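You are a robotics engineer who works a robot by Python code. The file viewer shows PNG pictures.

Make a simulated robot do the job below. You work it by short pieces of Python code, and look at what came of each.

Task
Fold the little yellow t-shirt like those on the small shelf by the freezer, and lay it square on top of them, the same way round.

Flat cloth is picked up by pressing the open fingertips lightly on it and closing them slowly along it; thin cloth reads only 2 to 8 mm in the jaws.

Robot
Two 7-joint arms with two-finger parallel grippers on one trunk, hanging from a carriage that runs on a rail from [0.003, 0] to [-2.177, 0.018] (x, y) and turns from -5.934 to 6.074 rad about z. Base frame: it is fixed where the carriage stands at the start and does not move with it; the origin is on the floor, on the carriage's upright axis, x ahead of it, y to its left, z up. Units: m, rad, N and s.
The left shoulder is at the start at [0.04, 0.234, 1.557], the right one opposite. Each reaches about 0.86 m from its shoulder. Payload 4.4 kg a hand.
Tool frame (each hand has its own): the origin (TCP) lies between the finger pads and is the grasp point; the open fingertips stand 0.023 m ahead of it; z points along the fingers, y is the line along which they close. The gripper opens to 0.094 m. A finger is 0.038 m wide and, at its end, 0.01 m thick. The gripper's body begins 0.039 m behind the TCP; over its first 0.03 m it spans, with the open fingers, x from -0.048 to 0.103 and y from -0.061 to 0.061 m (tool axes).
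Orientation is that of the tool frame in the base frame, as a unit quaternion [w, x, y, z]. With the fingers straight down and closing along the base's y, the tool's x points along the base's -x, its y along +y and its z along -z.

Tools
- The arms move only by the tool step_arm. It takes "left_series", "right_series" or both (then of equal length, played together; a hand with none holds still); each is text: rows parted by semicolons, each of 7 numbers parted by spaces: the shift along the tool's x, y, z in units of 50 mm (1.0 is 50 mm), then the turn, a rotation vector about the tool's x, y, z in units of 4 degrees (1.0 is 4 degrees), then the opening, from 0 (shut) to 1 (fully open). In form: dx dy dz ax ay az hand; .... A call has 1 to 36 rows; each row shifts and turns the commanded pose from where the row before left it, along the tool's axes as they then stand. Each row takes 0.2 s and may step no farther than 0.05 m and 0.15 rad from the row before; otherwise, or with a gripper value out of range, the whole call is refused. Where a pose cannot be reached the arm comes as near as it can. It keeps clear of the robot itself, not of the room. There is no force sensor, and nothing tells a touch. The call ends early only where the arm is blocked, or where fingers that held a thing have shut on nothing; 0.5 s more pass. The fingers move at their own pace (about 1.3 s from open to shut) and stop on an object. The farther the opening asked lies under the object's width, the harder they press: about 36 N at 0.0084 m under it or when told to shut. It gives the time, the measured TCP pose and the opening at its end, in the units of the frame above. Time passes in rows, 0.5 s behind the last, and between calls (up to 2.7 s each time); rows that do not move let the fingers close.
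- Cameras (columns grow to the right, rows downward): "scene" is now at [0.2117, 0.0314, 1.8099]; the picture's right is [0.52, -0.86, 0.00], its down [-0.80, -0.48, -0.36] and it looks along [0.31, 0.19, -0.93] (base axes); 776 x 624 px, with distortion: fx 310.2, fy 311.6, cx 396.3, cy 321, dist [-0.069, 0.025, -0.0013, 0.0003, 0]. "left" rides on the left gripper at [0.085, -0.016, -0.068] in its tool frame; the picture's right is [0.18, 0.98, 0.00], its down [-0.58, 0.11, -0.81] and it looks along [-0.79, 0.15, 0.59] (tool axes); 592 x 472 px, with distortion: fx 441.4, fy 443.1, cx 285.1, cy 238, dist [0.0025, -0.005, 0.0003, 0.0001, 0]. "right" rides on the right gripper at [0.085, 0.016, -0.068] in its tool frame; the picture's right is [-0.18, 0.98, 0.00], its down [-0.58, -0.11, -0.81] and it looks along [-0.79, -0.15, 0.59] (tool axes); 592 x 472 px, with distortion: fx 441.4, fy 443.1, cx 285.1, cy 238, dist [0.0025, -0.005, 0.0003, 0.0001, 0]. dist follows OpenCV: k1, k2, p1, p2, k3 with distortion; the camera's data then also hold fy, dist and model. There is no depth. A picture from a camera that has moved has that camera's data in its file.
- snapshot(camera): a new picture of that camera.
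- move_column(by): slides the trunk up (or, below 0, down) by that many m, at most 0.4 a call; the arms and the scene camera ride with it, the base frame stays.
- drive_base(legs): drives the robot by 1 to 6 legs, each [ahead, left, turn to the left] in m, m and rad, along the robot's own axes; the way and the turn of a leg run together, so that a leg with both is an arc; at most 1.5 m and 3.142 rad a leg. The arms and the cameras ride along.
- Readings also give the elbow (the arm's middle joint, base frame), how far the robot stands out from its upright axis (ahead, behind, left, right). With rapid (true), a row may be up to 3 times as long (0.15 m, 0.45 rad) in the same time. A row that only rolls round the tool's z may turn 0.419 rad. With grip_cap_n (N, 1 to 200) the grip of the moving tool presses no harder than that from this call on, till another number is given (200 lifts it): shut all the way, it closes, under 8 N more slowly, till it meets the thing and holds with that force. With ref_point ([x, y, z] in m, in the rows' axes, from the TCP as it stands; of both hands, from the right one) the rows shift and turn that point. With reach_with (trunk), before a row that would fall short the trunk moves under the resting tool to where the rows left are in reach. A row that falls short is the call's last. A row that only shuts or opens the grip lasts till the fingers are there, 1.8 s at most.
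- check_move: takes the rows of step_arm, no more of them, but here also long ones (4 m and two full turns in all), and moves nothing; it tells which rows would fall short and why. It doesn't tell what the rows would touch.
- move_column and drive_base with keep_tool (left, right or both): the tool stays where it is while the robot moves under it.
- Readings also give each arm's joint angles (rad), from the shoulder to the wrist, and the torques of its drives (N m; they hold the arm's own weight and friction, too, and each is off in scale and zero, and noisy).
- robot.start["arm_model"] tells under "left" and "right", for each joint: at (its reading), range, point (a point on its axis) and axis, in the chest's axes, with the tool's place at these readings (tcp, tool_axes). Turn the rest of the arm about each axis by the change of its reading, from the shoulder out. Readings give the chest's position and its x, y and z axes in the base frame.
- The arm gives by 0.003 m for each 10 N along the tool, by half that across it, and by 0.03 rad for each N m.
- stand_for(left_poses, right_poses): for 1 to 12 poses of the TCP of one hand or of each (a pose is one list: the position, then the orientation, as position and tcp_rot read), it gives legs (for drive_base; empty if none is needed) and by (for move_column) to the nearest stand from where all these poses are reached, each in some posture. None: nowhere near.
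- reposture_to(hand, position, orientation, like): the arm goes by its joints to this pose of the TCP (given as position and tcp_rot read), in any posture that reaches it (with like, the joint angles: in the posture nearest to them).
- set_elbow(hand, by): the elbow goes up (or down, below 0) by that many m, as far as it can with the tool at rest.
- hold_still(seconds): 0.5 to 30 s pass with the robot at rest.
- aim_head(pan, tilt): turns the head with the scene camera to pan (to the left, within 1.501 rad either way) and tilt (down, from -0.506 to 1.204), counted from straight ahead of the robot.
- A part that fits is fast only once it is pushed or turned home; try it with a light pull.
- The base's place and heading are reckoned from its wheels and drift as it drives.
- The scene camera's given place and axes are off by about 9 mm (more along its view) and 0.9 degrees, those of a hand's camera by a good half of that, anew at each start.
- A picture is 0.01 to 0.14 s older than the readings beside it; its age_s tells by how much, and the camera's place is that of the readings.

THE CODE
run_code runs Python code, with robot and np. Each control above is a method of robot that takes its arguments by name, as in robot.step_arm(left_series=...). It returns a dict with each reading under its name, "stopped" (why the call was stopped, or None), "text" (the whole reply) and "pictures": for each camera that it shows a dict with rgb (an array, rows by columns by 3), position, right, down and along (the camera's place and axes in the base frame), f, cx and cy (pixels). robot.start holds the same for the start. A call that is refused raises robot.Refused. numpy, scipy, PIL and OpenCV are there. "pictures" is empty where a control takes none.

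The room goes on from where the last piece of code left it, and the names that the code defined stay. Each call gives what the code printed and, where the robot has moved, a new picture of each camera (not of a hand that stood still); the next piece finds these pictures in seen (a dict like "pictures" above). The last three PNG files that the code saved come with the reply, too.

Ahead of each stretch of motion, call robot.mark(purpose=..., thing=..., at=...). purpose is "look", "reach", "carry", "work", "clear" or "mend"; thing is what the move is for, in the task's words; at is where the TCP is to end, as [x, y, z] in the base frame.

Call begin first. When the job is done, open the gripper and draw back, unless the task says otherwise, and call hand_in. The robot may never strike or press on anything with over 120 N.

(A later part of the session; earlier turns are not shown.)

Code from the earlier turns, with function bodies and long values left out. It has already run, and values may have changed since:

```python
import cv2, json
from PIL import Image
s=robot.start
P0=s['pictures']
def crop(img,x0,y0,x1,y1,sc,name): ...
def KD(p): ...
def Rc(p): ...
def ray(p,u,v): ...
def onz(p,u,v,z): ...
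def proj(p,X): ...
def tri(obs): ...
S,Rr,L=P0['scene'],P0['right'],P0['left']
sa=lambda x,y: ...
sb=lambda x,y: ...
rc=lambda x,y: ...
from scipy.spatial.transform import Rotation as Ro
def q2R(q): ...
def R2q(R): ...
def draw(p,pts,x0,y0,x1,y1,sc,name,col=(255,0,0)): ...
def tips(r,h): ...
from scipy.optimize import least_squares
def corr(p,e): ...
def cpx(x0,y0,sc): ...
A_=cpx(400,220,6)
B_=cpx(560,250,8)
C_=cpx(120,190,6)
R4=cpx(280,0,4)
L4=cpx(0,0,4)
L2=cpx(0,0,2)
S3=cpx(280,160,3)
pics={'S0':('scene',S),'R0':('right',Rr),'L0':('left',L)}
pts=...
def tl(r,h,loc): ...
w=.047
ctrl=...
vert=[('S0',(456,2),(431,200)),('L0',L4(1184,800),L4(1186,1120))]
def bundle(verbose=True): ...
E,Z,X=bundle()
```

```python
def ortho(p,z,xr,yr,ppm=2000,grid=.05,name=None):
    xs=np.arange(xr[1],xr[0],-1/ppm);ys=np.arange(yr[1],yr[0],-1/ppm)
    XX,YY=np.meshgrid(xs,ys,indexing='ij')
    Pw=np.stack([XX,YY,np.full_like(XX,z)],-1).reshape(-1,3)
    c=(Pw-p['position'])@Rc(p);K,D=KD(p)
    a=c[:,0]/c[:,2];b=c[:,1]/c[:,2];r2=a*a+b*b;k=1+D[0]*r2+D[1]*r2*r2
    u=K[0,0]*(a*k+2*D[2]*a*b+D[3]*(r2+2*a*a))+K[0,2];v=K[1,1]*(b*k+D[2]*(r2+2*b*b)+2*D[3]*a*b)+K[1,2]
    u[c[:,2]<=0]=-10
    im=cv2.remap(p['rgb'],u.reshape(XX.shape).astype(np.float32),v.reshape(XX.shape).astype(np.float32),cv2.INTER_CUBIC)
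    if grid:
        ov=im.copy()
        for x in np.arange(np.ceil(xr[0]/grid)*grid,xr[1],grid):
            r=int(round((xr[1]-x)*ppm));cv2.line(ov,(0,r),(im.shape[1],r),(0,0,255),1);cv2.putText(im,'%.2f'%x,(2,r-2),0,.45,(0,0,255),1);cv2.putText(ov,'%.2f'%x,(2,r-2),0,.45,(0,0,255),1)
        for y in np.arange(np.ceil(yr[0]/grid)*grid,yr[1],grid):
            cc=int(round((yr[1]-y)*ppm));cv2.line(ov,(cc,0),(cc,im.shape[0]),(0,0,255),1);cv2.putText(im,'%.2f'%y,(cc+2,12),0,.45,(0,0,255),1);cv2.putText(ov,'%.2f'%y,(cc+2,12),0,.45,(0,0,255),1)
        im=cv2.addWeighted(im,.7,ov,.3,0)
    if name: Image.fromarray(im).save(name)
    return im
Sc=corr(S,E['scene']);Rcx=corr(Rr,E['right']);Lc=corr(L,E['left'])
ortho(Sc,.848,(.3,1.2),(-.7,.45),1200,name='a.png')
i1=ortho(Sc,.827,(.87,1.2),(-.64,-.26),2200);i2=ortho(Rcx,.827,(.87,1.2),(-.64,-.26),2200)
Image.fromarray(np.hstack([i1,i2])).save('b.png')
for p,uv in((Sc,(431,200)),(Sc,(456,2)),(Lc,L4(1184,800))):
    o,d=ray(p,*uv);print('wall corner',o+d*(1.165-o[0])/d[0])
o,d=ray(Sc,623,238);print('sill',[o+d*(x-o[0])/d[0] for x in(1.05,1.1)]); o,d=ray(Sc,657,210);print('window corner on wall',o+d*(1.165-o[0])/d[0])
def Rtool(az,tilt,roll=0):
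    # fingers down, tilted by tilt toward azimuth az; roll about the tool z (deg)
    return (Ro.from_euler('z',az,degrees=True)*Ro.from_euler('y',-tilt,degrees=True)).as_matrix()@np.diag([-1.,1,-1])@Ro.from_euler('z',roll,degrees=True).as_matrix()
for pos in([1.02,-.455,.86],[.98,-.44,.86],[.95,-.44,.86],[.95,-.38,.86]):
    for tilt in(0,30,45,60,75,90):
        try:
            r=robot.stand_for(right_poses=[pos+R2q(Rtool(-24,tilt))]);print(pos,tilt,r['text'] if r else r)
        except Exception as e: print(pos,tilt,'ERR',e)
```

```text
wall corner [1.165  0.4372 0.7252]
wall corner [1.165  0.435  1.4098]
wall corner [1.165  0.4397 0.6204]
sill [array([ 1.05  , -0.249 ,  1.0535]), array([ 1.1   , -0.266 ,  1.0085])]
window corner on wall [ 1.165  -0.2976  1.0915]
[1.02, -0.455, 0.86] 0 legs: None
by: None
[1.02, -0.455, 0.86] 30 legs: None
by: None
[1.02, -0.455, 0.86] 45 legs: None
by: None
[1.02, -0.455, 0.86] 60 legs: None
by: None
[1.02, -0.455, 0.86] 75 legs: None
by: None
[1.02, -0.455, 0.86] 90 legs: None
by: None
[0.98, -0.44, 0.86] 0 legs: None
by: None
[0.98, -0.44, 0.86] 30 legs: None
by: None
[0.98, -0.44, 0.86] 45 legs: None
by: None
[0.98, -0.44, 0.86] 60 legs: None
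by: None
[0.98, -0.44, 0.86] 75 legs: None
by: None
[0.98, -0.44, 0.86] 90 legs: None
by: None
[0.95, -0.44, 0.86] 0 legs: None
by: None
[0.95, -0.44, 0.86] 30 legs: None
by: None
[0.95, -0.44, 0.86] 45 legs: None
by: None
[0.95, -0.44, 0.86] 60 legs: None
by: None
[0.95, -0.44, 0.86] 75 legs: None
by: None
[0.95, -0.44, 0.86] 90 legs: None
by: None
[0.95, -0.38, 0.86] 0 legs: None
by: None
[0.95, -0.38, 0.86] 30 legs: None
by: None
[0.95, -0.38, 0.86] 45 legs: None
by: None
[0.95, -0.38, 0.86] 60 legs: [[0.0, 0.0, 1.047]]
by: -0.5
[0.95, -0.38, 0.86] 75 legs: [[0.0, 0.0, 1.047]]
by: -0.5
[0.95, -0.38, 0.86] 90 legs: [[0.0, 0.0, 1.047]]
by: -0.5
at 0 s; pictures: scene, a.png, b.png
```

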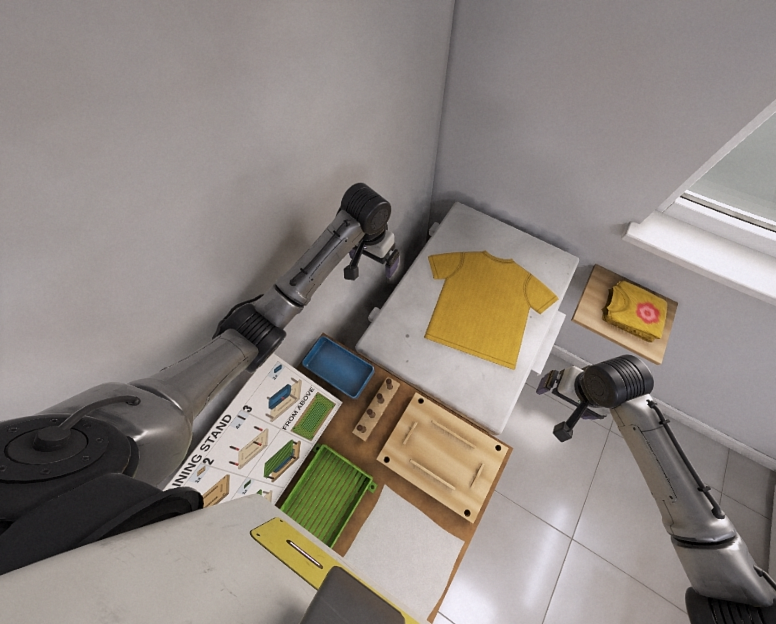

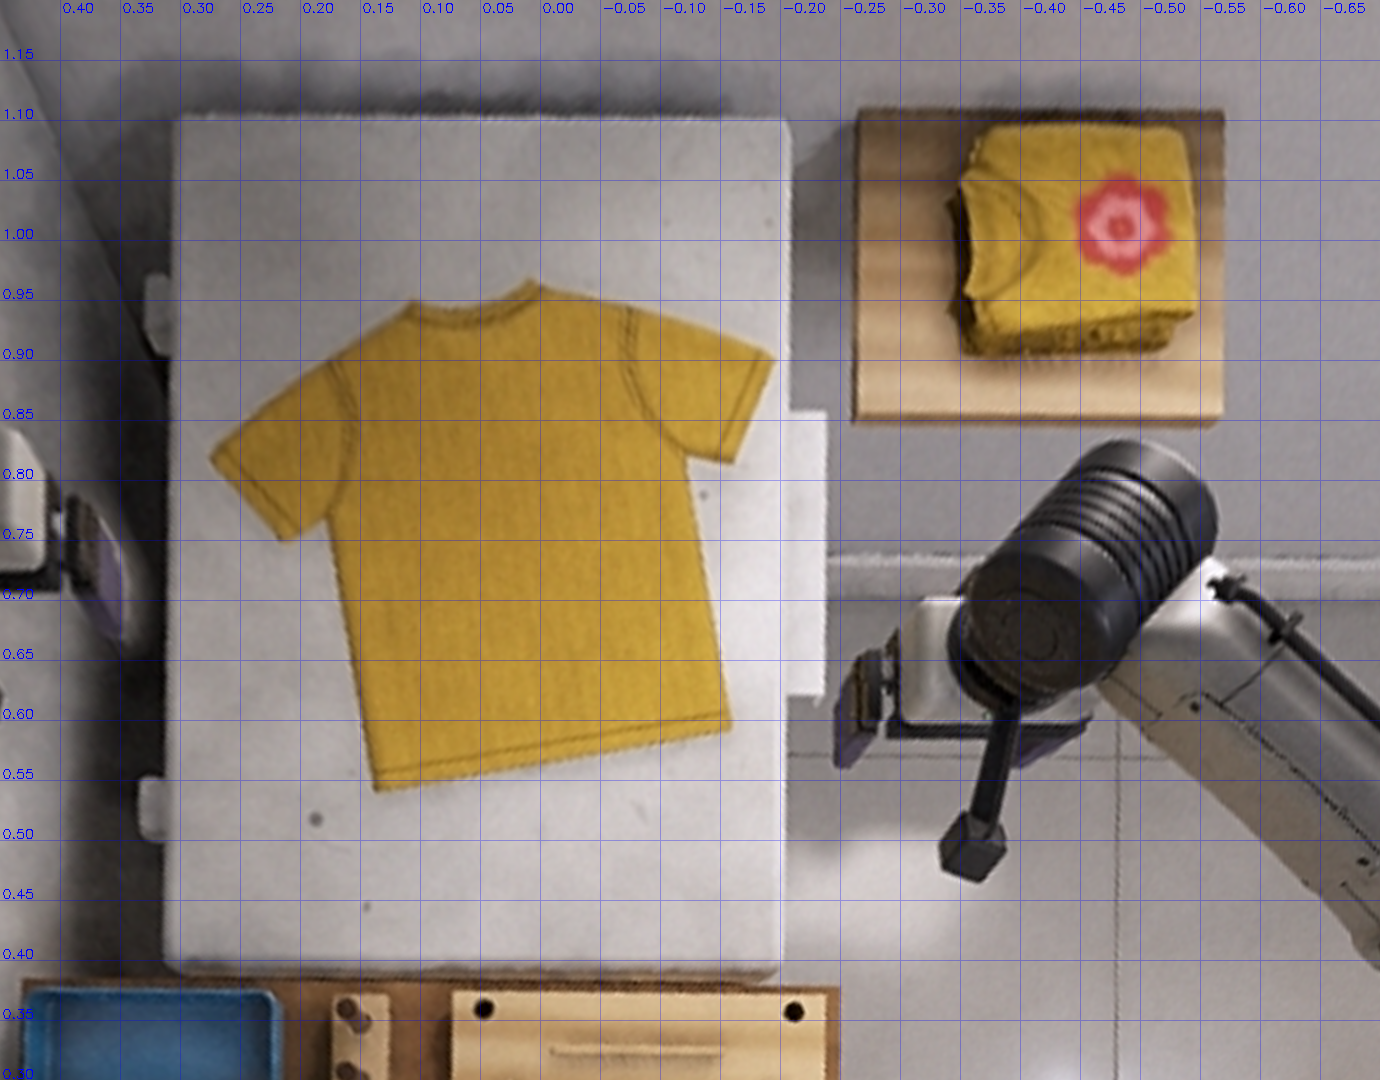

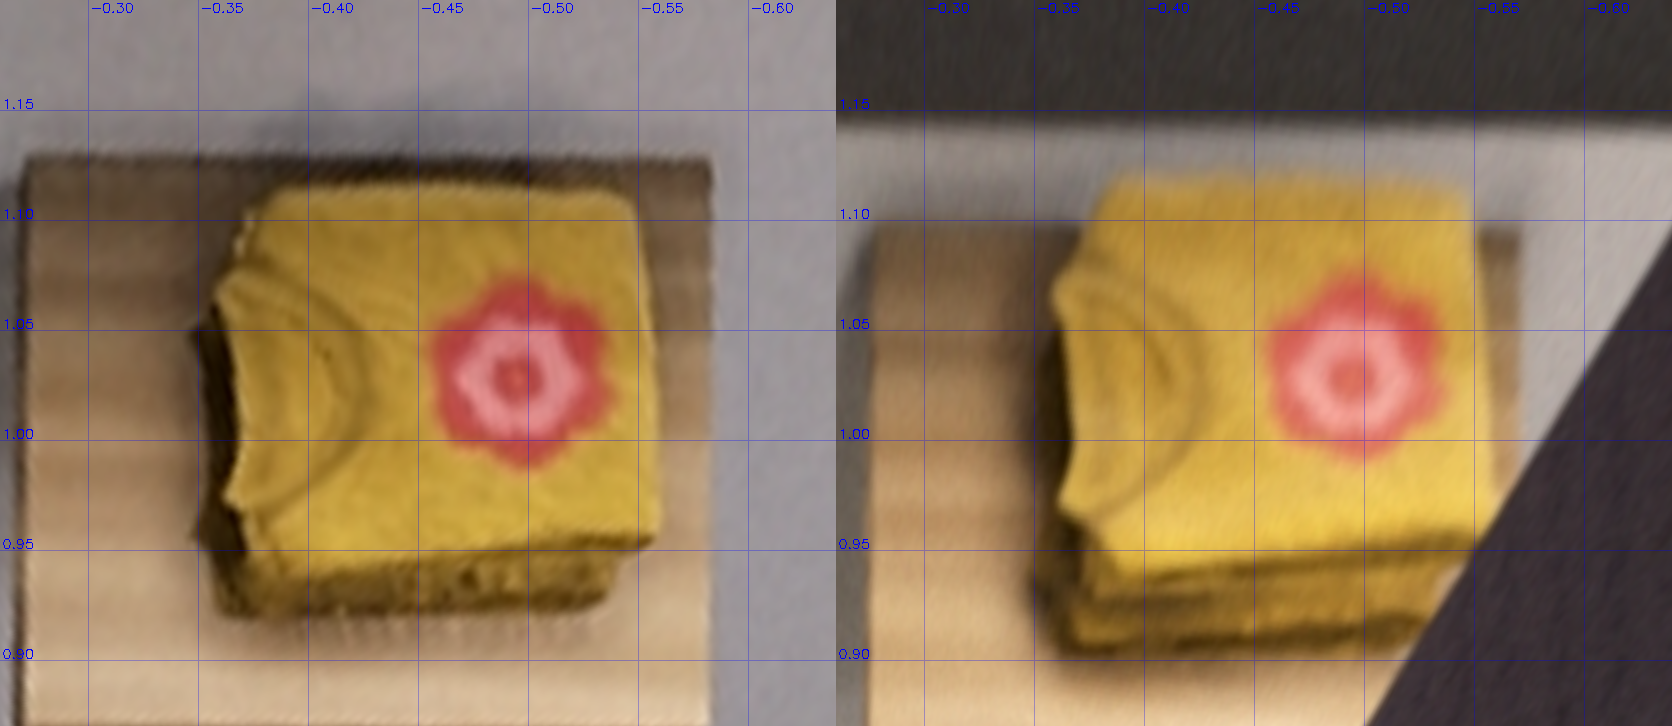

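```python
AM=s['arm_model']
def fk(h,q,full=False):
    m=AM[h];R=np.eye(3);t=np.zeros(3);P=[];A=[]
    for i in range(7):
        p=R@np.array(m['point'][i])+t;a=R@np.array(m['axis'][i]);a/=np.linalg.norm(a);P.append(p);A.append(a)
        Ri=Ro.from_rotvec(a*(q[i]-m['at'][i])).as_matrix();R=Ri@R;t=Ri@(t-p)+p
    X=R@np.array(m['tcp'])+t;Rt=R@np.array(m['tool_axes']).T
    return (X,Rt,np.array(P),np.array(A)) if full else (X,Rt)
for h in('left','right'):
    X_,Rt,P,A=fk(h,np.zeros(7),True);print(h,X_,'\n',Rt,'\n',P,'\n',A)
def row(p0,R0,p1,R1,g):
    d=R0.T@(np.array(p1)-p0)/.05;a=np.degrees(Ro.from_matrix(R0.T@R1).as_rotvec())/4
    return ' '.join('%.4f'%v for v in list(d)+list(a)+[g])
def rows_through(p0,R0,wps):
    out=[]
    for p,R,g in wps: out.append(row(p0,R0,p,R,g));p0,R0=np.array(p),R
    return '; '.join(out)
p0=np.array(s['right_position']);R0=q2R(s['right_tcp_rot'])
sh=np.array([.04,-.2344,1.5566])
for az in(-30,-70):
    u=np.array([np.cos(np.radians(az))*np.cos(.2),np.sin(np.radians(az))*np.cos(.2),-np.sin(.2)])
    Rt=Rtool(az,78.5,180)
    wps=[(sh+u*d,Rt,1) for d in(.7,.78,.80,.82,.83,.84,.85,.855,.86,.865,.87,.88)]
    r=robot.check_move(right_series=rows_through(p0,R0,wps));print(az,r['text'])
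    Rt=Rtool(az,78.5,0)
    wps=[(sh+u*d,Rt,1) for d in(.7,.78,.80,.82,.83,.84,.85,.855,.86,.865,.87,.88)]
    r=robot.check_move(right_series=rows_through(p0,R0,wps));print(az,r['text'])
print({k:v for k,v in r.items() if k not in('text','pictures')})
print('baseboard',onz(Sc,600,372,0),onz(Sc,750,462,0))
```

```text
left [ 0.0402  0.2344 -0.8619] 
 [[-1.     -0.0001  0.0001]
 [-0.0001  1.      0.    ]
 [-0.0001  0.     -1.    ]] 
 [[ 0.04    0.1614  0.    ]
 [ 0.04    0.2344  0.    ]
 [ 0.04    0.2343 -0.1123]
 [ 0.0713  0.2344 -0.3745]
 [ 0.0401  0.2344 -0.4786]
 [ 0.0401  0.2344 -0.6999]
 [ 0.0402  0.2344 -0.7549]] 
 [[ 0.     -1.      0.    ]
 [ 1.      0.      0.0001]
 [-0.0001 -0.0001  1.    ]
 [ 0.0001 -1.     -0.    ]
 [-0.0001  0.      1.    ]
 [-0.     -1.      0.    ]
 [-0.0001 -0.      1.    ]]
right [ 0.0398 -0.2344 -0.862 ] 
 [[-1.      0.     -0.0001]
 [ 0.      1.     -0.0001]
 [ 0.0001 -0.0001 -1.    ]] 
 [[ 0.04   -0.1614  0.    ]
 [ 0.04   -0.2343  0.    ]
 [ 0.04   -0.2343 -0.1123]
 [ 0.0712 -0.2343 -0.3745]
 [ 0.0399 -0.2344 -0.4787]
 [ 0.0399 -0.2344 -0.7   ]
 [ 0.0398 -0.2344 -0.755 ]] 
 [[ 0.     -1.      0.    ]
 [-1.      0.      0.0001]
 [-0.0001 -0.0001 -1.    ]
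 [-0.0001 -1.      0.0001]
 [-0.     -0.0001 -1.    ]
 [-0.     -1.      0.0001]
 [-0.0001 -0.0001 -1.    ]]
-30 right hand would fall short: row 11, 12 (row 11: the arm is stretched; short by 0.005 m and 0.0 rad; the last pose is in reach with the trunk moved by -0.15 m; with reach_with the robot looks for a place from which the rows are in reach)
-30 right hand would fall short: row 11, 12 (row 11: the arm is stretched; short by 0.006 m and 0.0 rad; the last pose is in reach with the trunk moved by -0.15 m; with reach_with the robot looks for a place from which the rows are in reach)
-70 right hand would fall short: row 11, 12 (row 11: the arm is stretched; short by 0.005 m and 0.0 rad; the last pose is in reach with the trunk moved by -0.15 m; with reach_with the robot looks for a place from which the rows are in reach)
-70 right hand would fall short: row 11, 12 (row 11: the arm is stretched; short by 0.005 m and 0.0 rad; the last pose is in reach with the trunk moved by -0.15 m; with reach_with the robot looks for a place from which the rows are in reach)
{'stopped': None, 'right hand would fall short': 'row 11, 12 (row 11: the arm is stretched; short by 0.005 m and 0.0 rad; the last pose is in reach with the trunk moved by -0.15 m; with reach_with the robot looks for a place from which the rows are in reach)'}
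baseboard [ 1.1749 -0.7892  0.    ] [ 1.1082 -1.6521  0.    ]
at 0 s; pictures: scene
```

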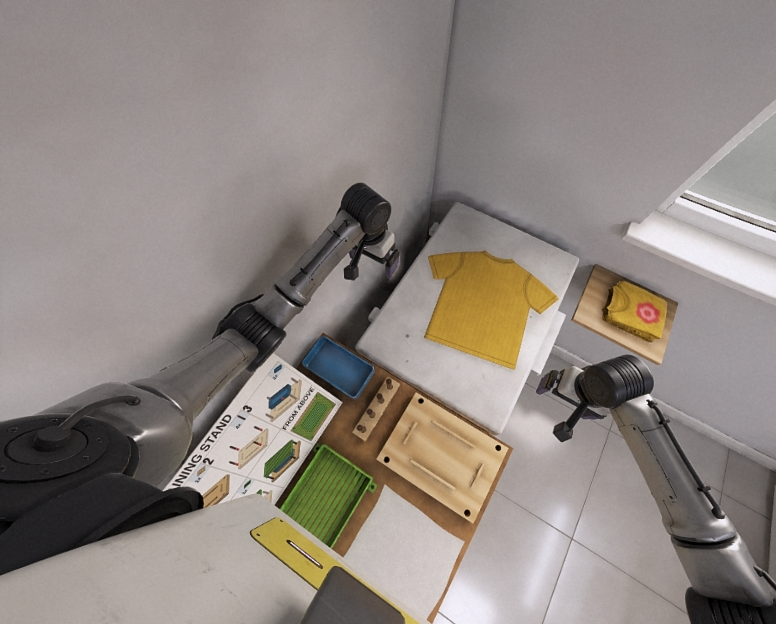

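```python
robot.mark(purpose="look",thing="yellow t-shirt and the stack on the shelf",at=list(s['right_position']))
r=robot.aim_head(pan=-0.1,tilt=1.2);print(r['text'])
S1=robot.snapshot(camera='scene')['pictures']['scene'];print(S1['position'])
S1c=corr(S1,E['scene'])
ortho(S1c,.848,(.3,1.2),(-.7,.45),1200,name='a.png')
crop(S1['rgb'],100,380,650,624,2.5,'b.png')
crop(S['rgb'],100,380,650,624,2.5,'c.png')
```

```text
time_s: 1.4
left_position: [0.5426, 0.303, 1.1767]
left_tcp_rot: [0.0, -0.001, 1.0, 0.0]
left_gripper_width: 0.0941
left_joint angles: [0.49, 0.386, -0.279, 1.517, 0.492, -1.894, 0.251]
left_joint torques: [23.91, 3.61, 5.67, 8.94, 0.04, -0.03, -0.06]
left_elbow: [0.231, 0.367, 1.262]
right_position: [0.4818, -0.2233, 1.1402]
right_tcp_rot: [-0.001, -0.001, 1.0, 0.0]
right_gripper_width: 0.0941
right_joint angles: [0.661, 0.668, -1.002, 1.7, 0.897, -1.571, 0.824]
right_joint torques: [17.84, 7.17, 5.08, 4.46, -0.44, -0.15, 0.23]
right_elbow: [0.244, -0.446, 1.322]
trunk travel left (down, up): [-0.694, 0.076]
robot x, y, heading: [0.0015, -0.0002, 0.0]
stands out: [0.59, 0.09, 0.44, 0.53]
chest position: [-0.0, -0.0, 1.5566]
chest axes: [[1.0, 0.0, 0.0], [0.0, 1.0, 0.0], [0.0, 0.0, 1.0]]
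head pan, tilt: [-0.098, 1.201]
[ 0.2202 -0.0058  1.8099]
at 1 s; pictures: scene, a.png, b.png, c.png
```

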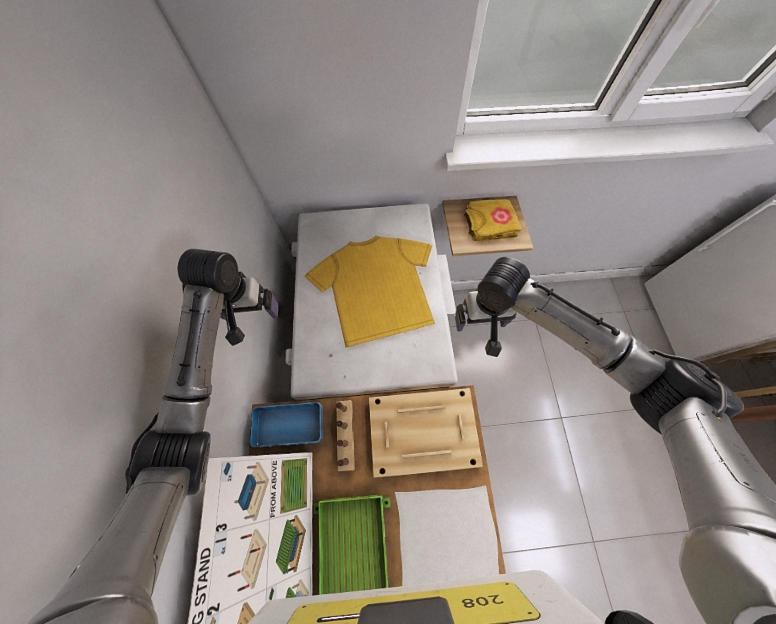

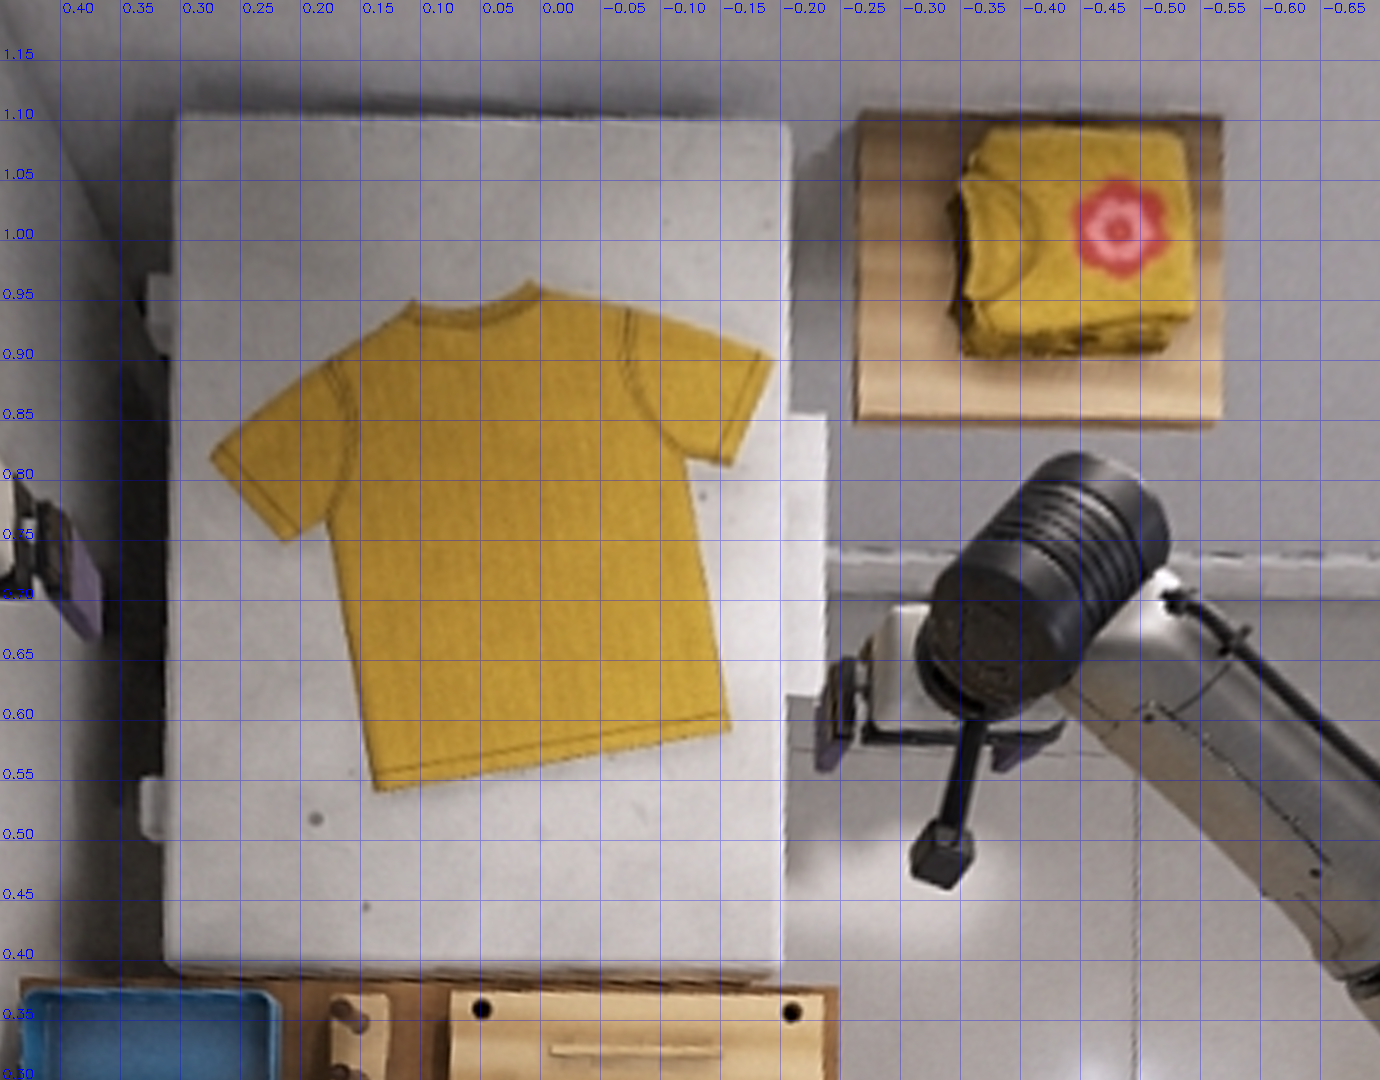

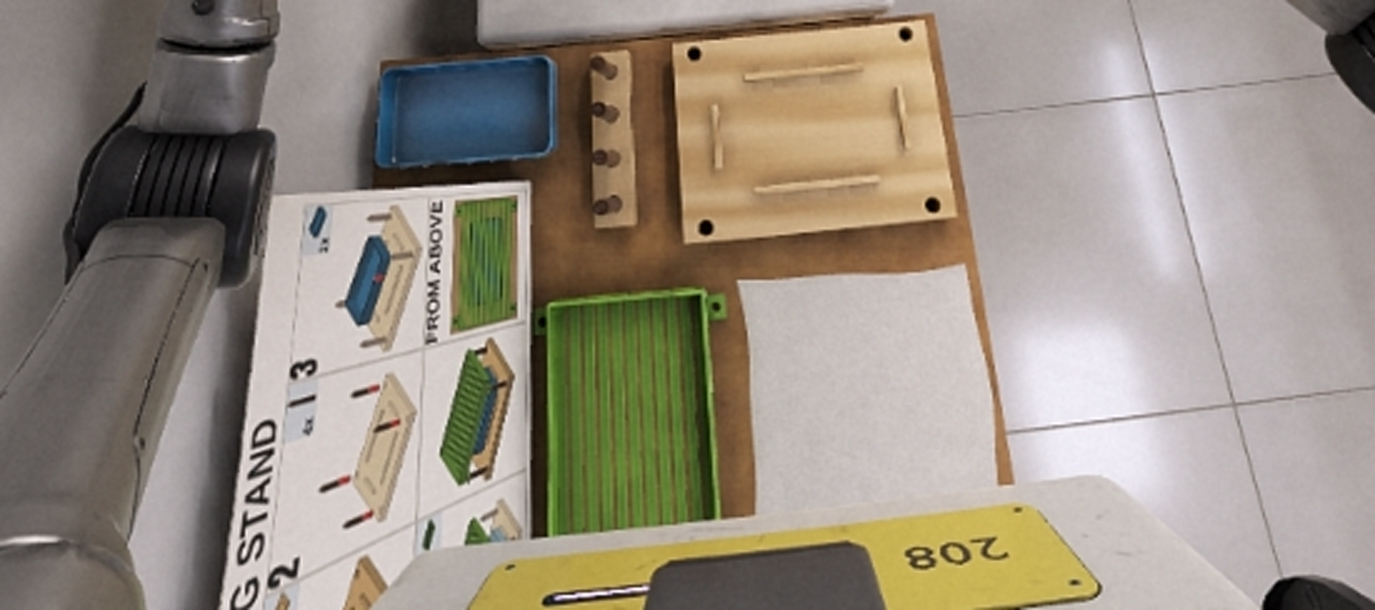

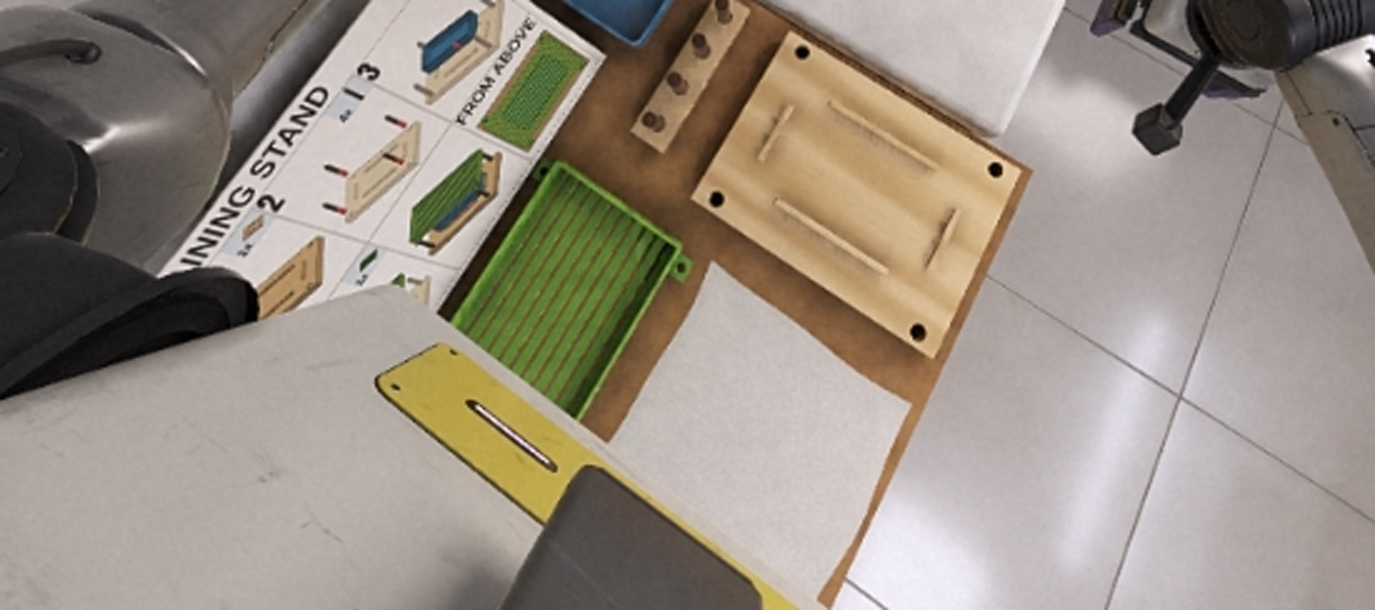

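```python
T=cpx(100,380,2.5)
def t2(a,b,n):
    X_,e=tri([(Sc,*a),(S1c,*b)]);print(n,X_,np.round(e,4))
t2(T(396,386),T(511,567),'label screw')
t2(T(400,287),T(425,549),'trunk corner')
t2(T(802,52),T(693,53),'hole1');t2(T(995,170),T(905,34),'hole2');t2(T(717,199),T(706,227),'hole3');t2(T(918,332),T(932,205),'hole4')
t2(T(681,267),T(716,305),'rack ear');t2(T(607,52),T(531,181),'poster bottom corner');t2(T(1032,169),T(934,14),'table corner');t2(T(650,121),T(601,206),'peg')
t2(T(363,73),T(303,367),'poster 3');t2(T(270,203),T(284,574),'poster 2');t2(T(320,95),T(260,428),'poster D')
for x in(.07,.08,.09,.1):
    for uv in(T(425,549),T(1100,477)):
        o,d=ray(S1c,*uv);print(x,o+d*(x-o[0])/d[0])
for y in (.33,.36,.39,.42):
    o,d=ray(S1c,*T(268,196));print('poster top',o+d*(y-o[1])/d[1])
for z in (.7,.75,.8):print(onz(S1c,*T(380,60),z),onz(S1c,*T(531,181),z))
```

```text
label screw [0.0673 0.114  1.4111] [0.012 0.012]
trunk corner [0.0866 0.1447 1.4078] [0.0002 0.0002]
hole1 [0.3515 0.0461 0.9044] [0.0005 0.0005]
hole2 [ 0.3499 -0.2001  0.8923] [0.0002 0.0002]
hole3 [0.168  0.0477 0.889 ] [0. 0.]
hole4 [ 0.1654 -0.197   0.8984] [0.0001 0.0001]
rack ear [0.0861 0.0455 0.8549] [0.0003 0.0003]
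poster bottom corner [0.2347 0.2474 0.8528] [0.0026 0.0026]
table corner [ 0.3785 -0.2504  0.8423] [0.0013 0.0013]
peg [0.2013 0.1429 0.9826] [0.001 0.001]
poster 3 [0.0898 0.4077 1.0228] [0.0021 0.0021]
poster 2 [-0.0342  0.3783  1.0799] [0.0005 0.0005]
poster D [0.0834 0.3504 1.1812] [0.001 0.001]
0.07 [0.07   0.1631 1.3601]
0.07 [ 0.07   -0.1567  1.367 ]
0.08 [0.08   0.1522 1.3885]
0.08 [ 0.08   -0.1471  1.395 ]
0.09 [0.09   0.1413 1.4169]
0.09 [ 0.09   -0.1376  1.4229]
0.1 [0.1    0.1304 1.4452]
0.1 [ 0.1    -0.128   1.4509]
poster top [0.2346 0.33   1.2342]
poster top [0.2354 0.36   1.1835]
poster top [0.2361 0.39   1.1329]
poster top [0.2369 0.42   1.0823]
[0.4113 0.5025 0.7   ] [0.2332 0.2873 0.7   ]
[0.4029 0.4794 0.75  ] [0.2329 0.274  0.75  ]
[0.3945 0.4563 0.8   ] [0.2325 0.2606 0.8   ]
at 1 s; pictures: none, as the robot has not moved
```

```python
LIM=np.array(AM['left']['range'])
ZP={h:fk(h,np.zeros(7),True) for h in('left','right')}
def rod(a,t):
    K=np.array([[0,-a[2],a[1]],[a[2],0,-a[0]],[-a[1],a[0],0]]);return np.eye(3)+np.sin(t)*K+(1-np.cos(t))*K@K
def fk2(h,q):
    X0,R0,P0_,A0=ZP[h];R=np.eye(3);t=np.zeros(3);P=np.zeros((7,3));A=np.zeros((7,3))
    for i in range(7):
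        P[i]=R@P0_[i]+t;A[i]=R@A0[i];Ri=rod(A[i],q[i]);R=Ri@R;t=Ri@(t-P[i])+P[i]
    return R@X0+t,R@R0,P,A
def chestT(st):
    hd,cz=st[:2];return Ro.from_euler('z',hd,degrees=True).as_matrix(),np.array([0,0,cz])
def ik(h,q,p,R,st,it=40):
    Rb,tb=chestT(st);p=Rb.T@(np.array(p)-tb);R=Rb.T@R;q=np.array(q,float)
    for k in range(it):
        X,Rt,P,A=fk2(h,q);e=np.r_[p-X,.3*Ro.from_matrix(R@Rt.T).as_rotvec()]
        if np.linalg.norm(e)<2e-4:break
        J=np.vstack([np.cross(A,X-P).T,.3*A.T]);W=np.ones(7)
        dq=J.T@np.linalg.solve(J@J.T+2e-4*np.eye(6),e)
        blk=((q<=LIM[:,0]+.021)&(dq<0))|((q>=LIM[:,1]-.021)&(dq>0))
        if blk.any():
            J[:,blk]=0;dq=J.T@np.linalg.solve(J@J.T+2e-4*np.eye(6),e)
        dq*=min(1,.25/max(np.abs(dq).max(),1e-9));q=np.clip(q+dq,LIM[:,0]+.02,LIM[:,1]-.02)
    return q,float(np.linalg.norm(e))
def spheres(h,q,st):
    X,R,P,A=fk2(h,q);Rb,tb=chestT(st);o=[]
    for f in np.linspace(0,1,6):o.append((*(P[1]+(P[3]-P[1])*f),.062))
    for f in np.linspace(.15,.9,6):o.append((*(P[3]+(P[5]-P[3])*f),.043))
    for sg in(-1,1):o.append((*(P[5]+sg*.022*A[5]),.048))
    cy=-.016 if h=='left' else .016
    for l,rr in(([0,0,-.1],.04),([0,.035,-.06],.032),([0,-.035,-.06],.032),([.092,cy,-.072],.022),([.05,cy/2,-.09],.015),([0,0,-.005],.022)):o.append((*(X+R@np.array(l)),rr))
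    o=np.array(o);o[:,:3]=o[:,:3]@Rb.T+tb;return o
POST=dict(y0=.25,z0=.85,y1=.425,z1=1.12,x1=.237)
PEG=dict(y=.14,x0=.19,x1=.35,z=.98)
def envd(o):
    c=o[:,:3];r=o[:,3];d={}
    d['wall']=(.437-c[:,1]-r).min()
    a=np.array([POST['y0'],POST['z0']]);b=np.array([POST['y1'],POST['z1']]);t=np.clip((c[:,1:]-a)@(b-a)/((b-a)@(b-a)),0,1)
    d['poster']=(np.sqrt(((c[:,1:]-a-t[:,None]*(b-a))**2).sum(1)+np.maximum(c[:,0]-POST['x1'],0)**2)-r).min()
    def box(lo,hi):return (np.linalg.norm(np.maximum(np.maximum(np.array(lo)-c,c-np.array(hi)),0),axis=1)-r)
    d['pegs']=box([PEG['x0']-.01,PEG['y']-.012,.8],[PEG['x1']+.01,PEG['y']+.012,PEG['z']]).min()
    d['table']=box([-.8,-.25,0],[.378,.43,.90]).min()
    d['lid']=box([.39,-.21,0],[1.1,.31,.845])[:-1].min()
    return d
def armd(a,b): return (np.linalg.norm(a[:,None,:3]-b[None,:,:3],axis=2)-a[:,None,3]-b[None,:,3]).min()
def interp(a,b,n):
    (p0,R0),(p1,R1)=a,b;rv=Ro.from_matrix(R0.T@R1).as_rotvec()
    return [(np.array(p0)+(np.array(p1)-np.array(p0))*f,R0@Ro.from_rotvec(rv*f).as_matrix()) for f in np.linspace(0,1,n+1)[1:]]
def sim(qs,seq,show=True):
    # seq: list of (label, stand, left pose, right pose)
    qs=dict(qs);out=[]
    for lab,st,pl,pr in seq:
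        er={}
        for h,ps in(('left',pl),('right',pr)):
            if ps is not None: qs[h],er[h]=ik(h,qs[h],ps[0],ps[1],st)
            else: er[h]=0
        a,b=spheres('left',qs['left'],st),spheres('right',qs['right'],st)
        dl,dr=envd(a),envd(b);kl=min(dl,key=dl.get);kr=min(dr,key=dr.get)
        out.append((er['left'],er['right'],armd(a,b),dl[kl],dr[kr]))
        if show and lab: print('%-7s err %.3f %.3f arms %.3f L %s %.3f R %s %.3f'%(lab,er['left'],er['right'],armd(a,b),kl,dl[kl],kr,dr[kr]),'elb',a[5,:3].round(2),b[5,:3].round(2),qs['left'].round(1),qs['right'].round(1))
    return qs,np.array(out)
def chain(keys,n=6):
    seq=[keys[0]]
    for a,b in zip(keys,keys[1:]):
        Ls=interp(a[2],b[2],n);Rs=interp(a[3],b[3],n)
        for i in range(n):
            f=(i+1)/n;seq.append((b[0] if i==n-1 else '',tuple(np.array(a[1])*(1-f)+np.array(b[1])*f),Ls[i],Rs[i]))
    return seq
def pose(r,h): return np.array(r[h+'_position']),q2R(r[h+'_tcp_rot'])
def joints(r): return {h:np.array(r[h+'_joint angles']) for h in('left','right')}
def frame(H,al):
    u=np.array([np.cos(np.radians(al)),np.sin(np.radians(al)),0]);v=np.array([-u[1],u[0],0])
    return lambda s_,t,z:np.array([H[0],H[1],0])+s_*u+t*v+[0,0,z]
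F0=frame((.567,-.011),9.8);F1=frame((.475,.02),5)
zt=.868
def rotx(R,al,deg): return Ro.from_rotvec(np.radians(deg)*np.array([np.cos(np.radians(al)),np.sin(np.radians(al)),0])).as_matrix()@R
for hd,cz in((25,1.30),(30,1.27),(20,1.22)):
  print(hd,cz)
  keys=[('start',(0,1.5566),pose(s,'left'),pose(s,'right')),
  ('above',(0,1.5566),(F0(.025,.135,1.10),Rtool(10,0)),(F0(.025,-.135,1.10),Rtool(10,0))),
  ('lower',(0,1.40),(F0(.025,.135,.945),Rtool(10,0)),(F0(.025,-.135,.945),Rtool(10,0))),
  ('pinch',(0,1.40),(F0(.025,.135,zt),Rtool(10,0)),(F0(.025,-.135,zt),Rtool(10,0))),
  ('drag',(0,1.40),(F1(.025,.135,zt),Rtool(5,0)),(F1(.025,-.135,zt),Rtool(5,0))),
  ('turn',(hd,cz),(F1(.025,.135,zt),Rtool(5,15)),(F1(.2,-.05,.95),Rtool(25,15))),
  ('sleeve',(hd,cz),(F1(.025,.135,zt),Rtool(5,15)),(F1(.265,.2,zt),Rtool(30,22))),
  ('mid',(hd,cz),(F1(.025,.082,zt+.045),Rtool(5,15)),(F1(.265,.082,zt+.1),Rtool(10,22))),
  ('end',(hd,cz),(F1(.025,.03,zt+.01),Rtool(5,15)),(F1(.265,-.035,zt+.01),rotx(Rtool(-10,15),5,20)))]
  sim(joints(s),chain(keys))
```

```text
25 1.3
start   err 0.000 0.000 arms 0.345 L wall 0.008 R table 0.244 elb [0.23 0.37 1.26] [ 0.24 -0.45  1.32] [ 0.5  0.4 -0.3  1.5  0.5 -1.9  0.3] [ 0.7  0.7 -1.   1.7  0.9 -1.6  0.8]
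above   err 0.000 0.000 arms 0.135 L wall 0.135 R lid 0.283 elb [0.26 0.24 1.25] [ 0.34 -0.3   1.34] [ 0.6  0.1 -0.4  1.2  0.3 -1.7  0.6] [ 0.9  0.2 -1.1  0.9  0.9 -1.4  0.4]
lower   err 0.000 0.000 arms 0.135 L poster 0.083 R lid 0.128 elb [0.26 0.24 1.1 ] [ 0.34 -0.3   1.18] [ 0.6  0.1 -0.4  1.2  0.3 -1.7  0.6] [ 0.9  0.2 -1.1  0.9  0.9 -1.4  0.4]
pinch   err 0.000 0.000 arms 0.134 L lid 0.051 R lid 0.051 elb [0.27 0.23 1.1 ] [ 0.34 -0.24  1.17] [ 0.6  0.  -0.4  0.9  0.2 -1.4  0.5] [ 0.9  0.1 -1.1  0.6  0.9 -1.2  0.3]
drag    err 0.000 0.000 arms 0.136 L pegs 0.016 R table 0.035 elb [0.19 0.28 1.06] [ 0.28 -0.32  1.12] [ 0.3  0.1 -0.5  1.4  0.3 -1.6  0.5] [ 0.7  0.3 -1.1  1.2  0.8 -1.4  0.7]
turn    err 0.000 0.000 arms 0.150 L table -0.008 R lid 0.129 elb [0.14 0.25 0.98] [ 0.45 -0.29  1.11] [ 0.5 -0.1 -0.7  1.4  0.1 -1.6  0.4] [ 0.8  0.7 -0.9  1.5  0.9 -1.4  0.6]
sleeve  err 0.000 0.029 arms 0.015 L table -0.008 R lid 0.034 elb [0.14 0.25 0.98] [0.4  0.03 1.16] [ 0.5 -0.1 -0.7  1.4  0.1 -1.6  0.4] [ 1.1 -0.2 -1.1  0.1  0.9 -0.8  0.2]
mid     err 0.000 0.051 arms 0.048 L pegs 0.007 R lid 0.127 elb [0.16 0.22 0.99] [0.44 0.   1.21] [ 0.5 -0.2 -0.8  1.4  0.1 -1.7  0.5] [ 1.3 -0.1 -1.2  0.1  1.  -1.   0.5]
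end     err 0.000 0.047 arms 0.061 L pegs -0.017 R lid 0.029 elb [0.16 0.19 1.  ] [ 0.46 -0.09  1.16] [ 0.5 -0.3 -0.8  1.2  0.  -1.5  0.5] [ 1.1  0.2 -1.   0.1  1.3 -0.9  0.4]
30 1.27
start   err 0.000 0.000 arms 0.345 L wall 0.008 R table 0.244 elb [0.23 0.37 1.26] [ 0.24 -0.45  1.32] [ 0.5  0.4 -0.3  1.5  0.5 -1.9  0.3] [ 0.7  0.7 -1.   1.7  0.9 -1.6  0.8]
above   err 0.000 0.000 arms 0.135 L wall 0.135 R lid 0.283 elb [0.26 0.24 1.25] [ 0.34 -0.3   1.34] [ 0.6  0.1 -0.4  1.2  0.3 -1.7  0.6] [ 0.9  0.2 -1.1  0.9  0.9 -1.4  0.4]
lower   err 0.000 0.000 arms 0.135 L poster 0.083 R lid 0.128 elb [0.26 0.24 1.1 ] [ 0.34 -0.3   1.18] [ 0.6  0.1 -0.4  1.2  0.3 -1.7  0.6] [ 0.9  0.2 -1.1  0.9  0.9 -1.4  0.4]
pinch   err 0.000 0.000 arms 0.134 L lid 0.051 R lid 0.051 elb [0.27 0.23 1.1 ] [ 0.34 -0.24  1.17] [ 0.6  0.  -0.4  0.9  0.2 -1.4  0.5] [ 0.9  0.1 -1.1  0.6  0.9 -1.2  0.3]
drag    err 0.000 0.000 arms 0.136 L pegs 0.016 R table 0.035 elb [0.19 0.28 1.06] [ 0.28 -0.32  1.12] [ 0.3  0.1 -0.5  1.4  0.3 -1.6  0.5] [ 0.7  0.3 -1.1  1.2  0.8 -1.4  0.7]
turn    err 0.000 0.000 arms 0.150 L table -0.008 R lid 0.129 elb [0.14 0.24 0.97] [ 0.46 -0.3   1.1 ] [ 0.5 -0.2 -0.8  1.3  0.1 -1.6  0.4] [ 0.8  0.8 -0.9  1.6  0.9 -1.4  0.6]
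sleeve  err 0.000 0.000 arms 0.026 L table -0.008 R lid 0.033 elb [0.14 0.24 0.97] [ 0.44 -0.    1.11] [ 0.5 -0.2 -0.8  1.3  0.1 -1.6  0.4] [ 1.1  0.  -1.   0.4  0.7 -1.   0.4]
mid     err 0.000 0.000 arms 0.084 L pegs -0.004 R lid 0.133 elb [0.16 0.21 0.98] [ 0.49 -0.15  1.1 ] [ 0.6 -0.3 -0.8  1.4  0.1 -1.7  0.4] [ 1.   0.5 -0.9  1.2  0.7 -1.4  0.9]
end     err 0.000 0.000 arms 0.102 L pegs -0.027 R lid 0.045 elb [0.16 0.18 0.99] [ 0.45 -0.25  1.06] [ 0.5 -0.4 -0.9  1.2  0.1 -1.6  0.5] [ 0.7  0.6 -0.7  1.2  0.9 -1.2  1. ]
20 1.22
start   err 0.000 0.000 arms 0.345 L wall 0.008 R table 0.244 elb [0.23 0.37 1.26] [ 0.24 -0.45  1.32] [ 0.5  0.4 -0.3  1.5  0.5 -1.9  0.3] [ 0.7  0.7 -1.   1.7  0.9 -1.6  0.8]
above   err 0.000 0.000 arms 0.135 L wall 0.135 R lid 0.283 elb [0.26 0.24 1.25] [ 0.34 -0.3   1.34] [ 0.6  0.1 -0.4  1.2  0.3 -1.7  0.6] [ 0.9  0.2 -1.1  0.9  0.9 -1.4  0.4]
lower   err 0.000 0.000 arms 0.135 L poster 0.083 R lid 0.128 elb [0.26 0.24 1.1 ] [ 0.34 -0.3   1.18] [ 0.6  0.1 -0.4  1.2  0.3 -1.7  0.6] [ 0.9  0.2 -1.1  0.9  0.9 -1.4  0.4]
pinch   err 0.000 0.000 arms 0.134 L lid 0.051 R lid 0.051 elb [0.27 0.23 1.1 ] [ 0.34 -0.24  1.17] [ 0.6  0.  -0.4  0.9  0.2 -1.4  0.5] [ 0.9  0.1 -1.1  0.6  0.9 -1.2  0.3]
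drag    err 0.000 0.000 arms 0.136 L pegs 0.016 R table 0.035 elb [0.19 0.28 1.06] [ 0.28 -0.32  1.12] [ 0.3  0.1 -0.5  1.4  0.3 -1.6  0.5] [ 0.7  0.3 -1.1  1.2  0.8 -1.4  0.7]
turn    err 0.000 0.000 arms 0.150 L table -0.055 R table 0.114 elb [0.16 0.27 0.91] [ 0.45 -0.29  1.06] [ 0.5 -0.1 -0.7  1.6  0.2 -1.8  0.5] [ 1.   0.6 -0.9  1.5  0.9 -1.5  0.6]
sleeve  err 0.000 0.020 arms 0.002 L table -0.055 R lid 0.032 elb [0.16 0.27 0.91] [0.39 0.03 1.12] [ 0.5 -0.1 -0.7  1.6  0.2 -1.8  0.5] [ 1.3 -0.3 -1.1  0.1  0.9 -0.9  0.2]
mid     err 0.000 0.048 arms 0.027 L table -0.038 R lid 0.134 elb [0.19 0.23 0.92] [ 0.43 -0.    1.17] [ 0.6 -0.2 -0.7  1.6  0.1 -1.9  0.5] [ 1.4 -0.2 -1.1  0.1  0.9 -1.2  0.4]
end     err 0.000 0.055 arms 0.043 L pegs -0.043 R lid 0.033 elb [0.19 0.2  0.92] [ 0.46 -0.09  1.12] [ 0.5 -0.2 -0.8  1.5  0.1 -1.8  0.6] [ 1.3  0.1 -0.9  0.1  1.1 -1.1  0.4]
at 1 s; pictures: none, as the robot has not moved
```

```python
def swv(h,P):
    n=P[5]-P[1];n/=np.linalg.norm(n);d=np.array([0,0,-1.]);d-=n*(d@n);d/=np.linalg.norm(d)
    o=np.cross(n,d)*(1 if h=='left' else -1);e=P[3]-P[1]
    ax=np.cross(P[3]-P[1],P[5]-P[3]);return np.arctan2(e@o,e@d)
def ik7(h,q,p,R,st,psi,it=30):
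    Rb,tb=chestT(st);p=Rb.T@(np.array(p)-tb);R=Rb.T@R;q=np.array(q,float)
    for k in range(it):
        X,Rt,P,A=fk2(h,q);s0=swv(h,P)
        e=np.r_[p-X,.3*Ro.from_matrix(R@Rt.T).as_rotvec(),.1*(np.radians(psi)-s0)]
        if np.linalg.norm(e)<2e-4:break
        J=np.zeros((7,7));J[:6]=np.vstack([np.cross(A,X-P).T,.3*A.T])
        for i in range(4):
            P2=P.copy()
            for j in(3,5):
                if j>i:P2[j]+=1e-4*np.cross(A[i],P[j]-P[i])
            J[6,i]=.1*(swv(h,P2)-s0)/1e-4
        dq=np.linalg.solve(J.T@J+1e-5*np.eye(7),J.T@e);dq*=min(1,.4/max(np.abs(dq).max(),1e-9));q+=dq;q[3]=max(q[3],.22)
    return q,float(np.linalg.norm(e))
print([np.degrees(swv(h,fk2(h,joints(s)[h])[2])) for h in('left','right')])
def tcp_for(c,R):
    # TCP such that the lowest fingertip corner line lies at c
    sg=1 if R[2,0]<0 else -1
    return np.array(c)-R@np.array([.019*sg*min(1,abs(R[2,0])/.3),0,.023])
def P_(c,az,tilt,rx=0,al=0):
    R=rotx(Rtool(az,tilt,180),al,rx);return tcp_for(c,R),R
QG={'left':np.array([.6,.1,-1.,1.2,.8,-1.4,-2.5]),'right':np.array([.6,.1,-1.,1.2,.8,-1.4,-2.5])}
def ev(lab,st,pl,pr,psl,psr):
    ql,el=ik7('left',QG['left'],*pl,st,psl);qr,er=ik7('right',QG['right'],*pr,st,psr)
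    a,b=spheres('left',ql,st),spheres('right',qr,st);dl,dr=envd(a),envd(b);dl.pop('lid');dr.pop('lid');kl=min(dl,key=dl.get);kr=min(dr,key=dr.get)
    print('%-7s err %.3f %.3f arms %.3f L %s %.3f R %s %.3f'%(lab,el,er,armd(a,b),kl,dl[kl],kr,dr[kr]),'elb',a[5,:3].round(2),b[5,:3].round(2),ql.round(2),qr.round(2))
zl=.846
F1=frame((.475,.005),8)
for st,psl in(((28,1.29),80),((25,1.27),95),((32,1.31),80)):
    print(st,psl)
    ev('pinch',st,P_(F0(.02,.125,zl),10,22),P_(F0(.02,-.125,zl),10,22),psl,60)
    ev('drag',st,P_(F1(.02,.125,zl),8,22),P_(F1(.02,-.125,zl),8,22),psl,60)
    ev('sleeve',st,P_(F1(.02,.125,zl),8,22),P_(F1(.265,.195,zl),38,30),psl,60)
    ev('mid',st,P_(F1(.02,.082,zl+.04),8,22),P_(F1(.265,.082,zl+.09),25,25),psl,60)
    ev('end',st,P_(F1(.02,.04,zl+.01),8,22),P_(F1(.265,-.03,zl+.01),-15,20),psl,60)
```

```text
[np.float64(29.24587134624298), np.float64(64.22950398139834)]
(28, 1.29) 80
pinch   err 0.000 0.000 arms 0.116 L pegs 0.060 R table 0.101 elb [0.26 0.28 1.13] [ 0.34 -0.38  1.03] [ 1.11 -0.2  -1.69  0.91  0.88 -1.05 -2.13] [ 0.19  0.81 -0.4   1.77  0.56 -1.33 -2.38]
drag    err 0.000 0.000 arms 0.116 L poster -0.017 R table 0.082 elb [0.23 0.37 1.11] [ 0.3  -0.41  1.02] [ 1.09  0.04 -1.73  1.4   0.75 -1.19 -1.92] [ 0.01  0.81 -0.4   2.06  0.42 -1.43 -2.17]
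sleeve  err 0.000 0.000 arms 0.024 L poster -0.017 R table 0.157 elb [0.23 0.37 1.11] [ 0.44 -0.05  1.11] [ 1.09  0.04 -1.73  1.4   0.75 -1.19 -1.92] [ 1.03  0.11 -1.11  0.61  0.78 -0.84 -2.79]
mid     err 0.000 0.000 arms 0.069 L poster 0.015 R table 0.176 elb [0.25 0.34 1.13] [ 0.48 -0.17  1.12] [ 1.15 -0.05 -1.71  1.42  0.79 -1.26 -1.87] [ 1.    0.44 -0.99  1.14  0.73 -1.25 -2.52]
end     err 0.000 0.000 arms 0.070 L pegs 0.043 R table 0.144 elb [0.25 0.3  1.12] [ 0.46 -0.2   1.09] [ 1.11 -0.17 -1.77  1.27  0.78 -1.21 -1.85] [ 0.88  0.5  -0.91  1.01  0.61 -1.32 -1.99]
(25, 1.27) 95
pinch   err 0.000 0.000 arms 0.116 L poster 0.065 R table 0.097 elb [0.29 0.3  1.15] [ 0.34 -0.39  1.02] [ 1.26 -0.13 -1.88  1.04  1.05 -1.01 -1.98] [ 0.31  0.81 -0.5   1.78  0.59 -1.36 -2.37]
drag    err 0.000 0.000 arms 0.116 L wall -0.002 R table 0.077 elb [0.26 0.38 1.15] [ 0.3  -0.41  1.01] [ 1.27  0.07 -1.91  1.49  0.88 -1.1  -1.74] [ 0.13  0.82 -0.5   2.07  0.46 -1.47 -2.15]
sleeve  err 0.000 0.000 arms 0.022 L wall -0.002 R table 0.149 elb [0.26 0.38 1.15] [ 0.44 -0.04  1.1 ] [ 1.27  0.07 -1.91  1.49  0.88 -1.1  -1.74] [ 1.08  0.04 -1.13  0.55  0.81 -0.85 -2.83]
mid     err 0.000 0.000 arms 0.069 L wall 0.025 R table 0.168 elb [0.28 0.35 1.17] [ 0.47 -0.16  1.11] [ 1.33 -0.02 -1.89  1.5   0.94 -1.17 -1.71] [ 1.06  0.38 -1.02  1.1   0.76 -1.26 -2.54]
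end     err 0.000 0.000 arms 0.070 L pegs 0.054 R table 0.136 elb [0.29 0.3  1.16] [ 0.46 -0.2   1.08] [ 1.28 -0.14 -1.93  1.36  0.94 -1.13 -1.69] [ 0.95  0.44 -0.96  0.98  0.63 -1.34 -2.01]
(32, 1.31) 80
pinch   err 0.000 0.000 arms 0.116 L pegs 0.061 R table 0.106 elb [0.24 0.25 1.14] [ 0.33 -0.38  1.05] [ 1.07 -0.34 -1.73  0.71  0.93 -0.97 -2.24] [ 0.05  0.8  -0.26  1.77  0.53 -1.29 -2.39]
drag    err 0.000 0.000 arms 0.116 L poster 0.005 R table 0.086 elb [0.21 0.35 1.13] [ 0.29 -0.4   1.04] [ 1.07 -0.05 -1.76  1.29  0.75 -1.12 -1.98] [-0.14  0.78 -0.27  2.05  0.38 -1.38 -2.18]
sleeve  err 0.000 0.000 arms 0.027 L poster 0.005 R wall 0.158 elb [0.21 0.35 1.13] [ 0.45 -0.05  1.11] [ 1.07 -0.05 -1.76  1.29  0.75 -1.12 -1.98] [ 0.97  0.21 -1.07  0.69  0.73 -0.83 -2.74]
mid     err 0.000 0.000 arms 0.068 L poster 0.035 R table 0.183 elb [0.23 0.33 1.15] [ 0.48 -0.17  1.12] [ 1.12 -0.13 -1.75  1.31  0.79 -1.2  -1.92] [ 0.92  0.52 -0.93  1.19  0.71 -1.24 -2.5 ]
end     err 0.000 0.000 arms 0.070 L pegs 0.046 R table 0.152 elb [0.24 0.28 1.13] [ 0.47 -0.2   1.1 ] [ 1.07 -0.26 -1.81  1.15  0.79 -1.14 -1.91] [ 0.8   0.57 -0.84  1.05  0.59 -1.3  -1.97]
at 1 s; pictures: none, as the robot has not moved
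```

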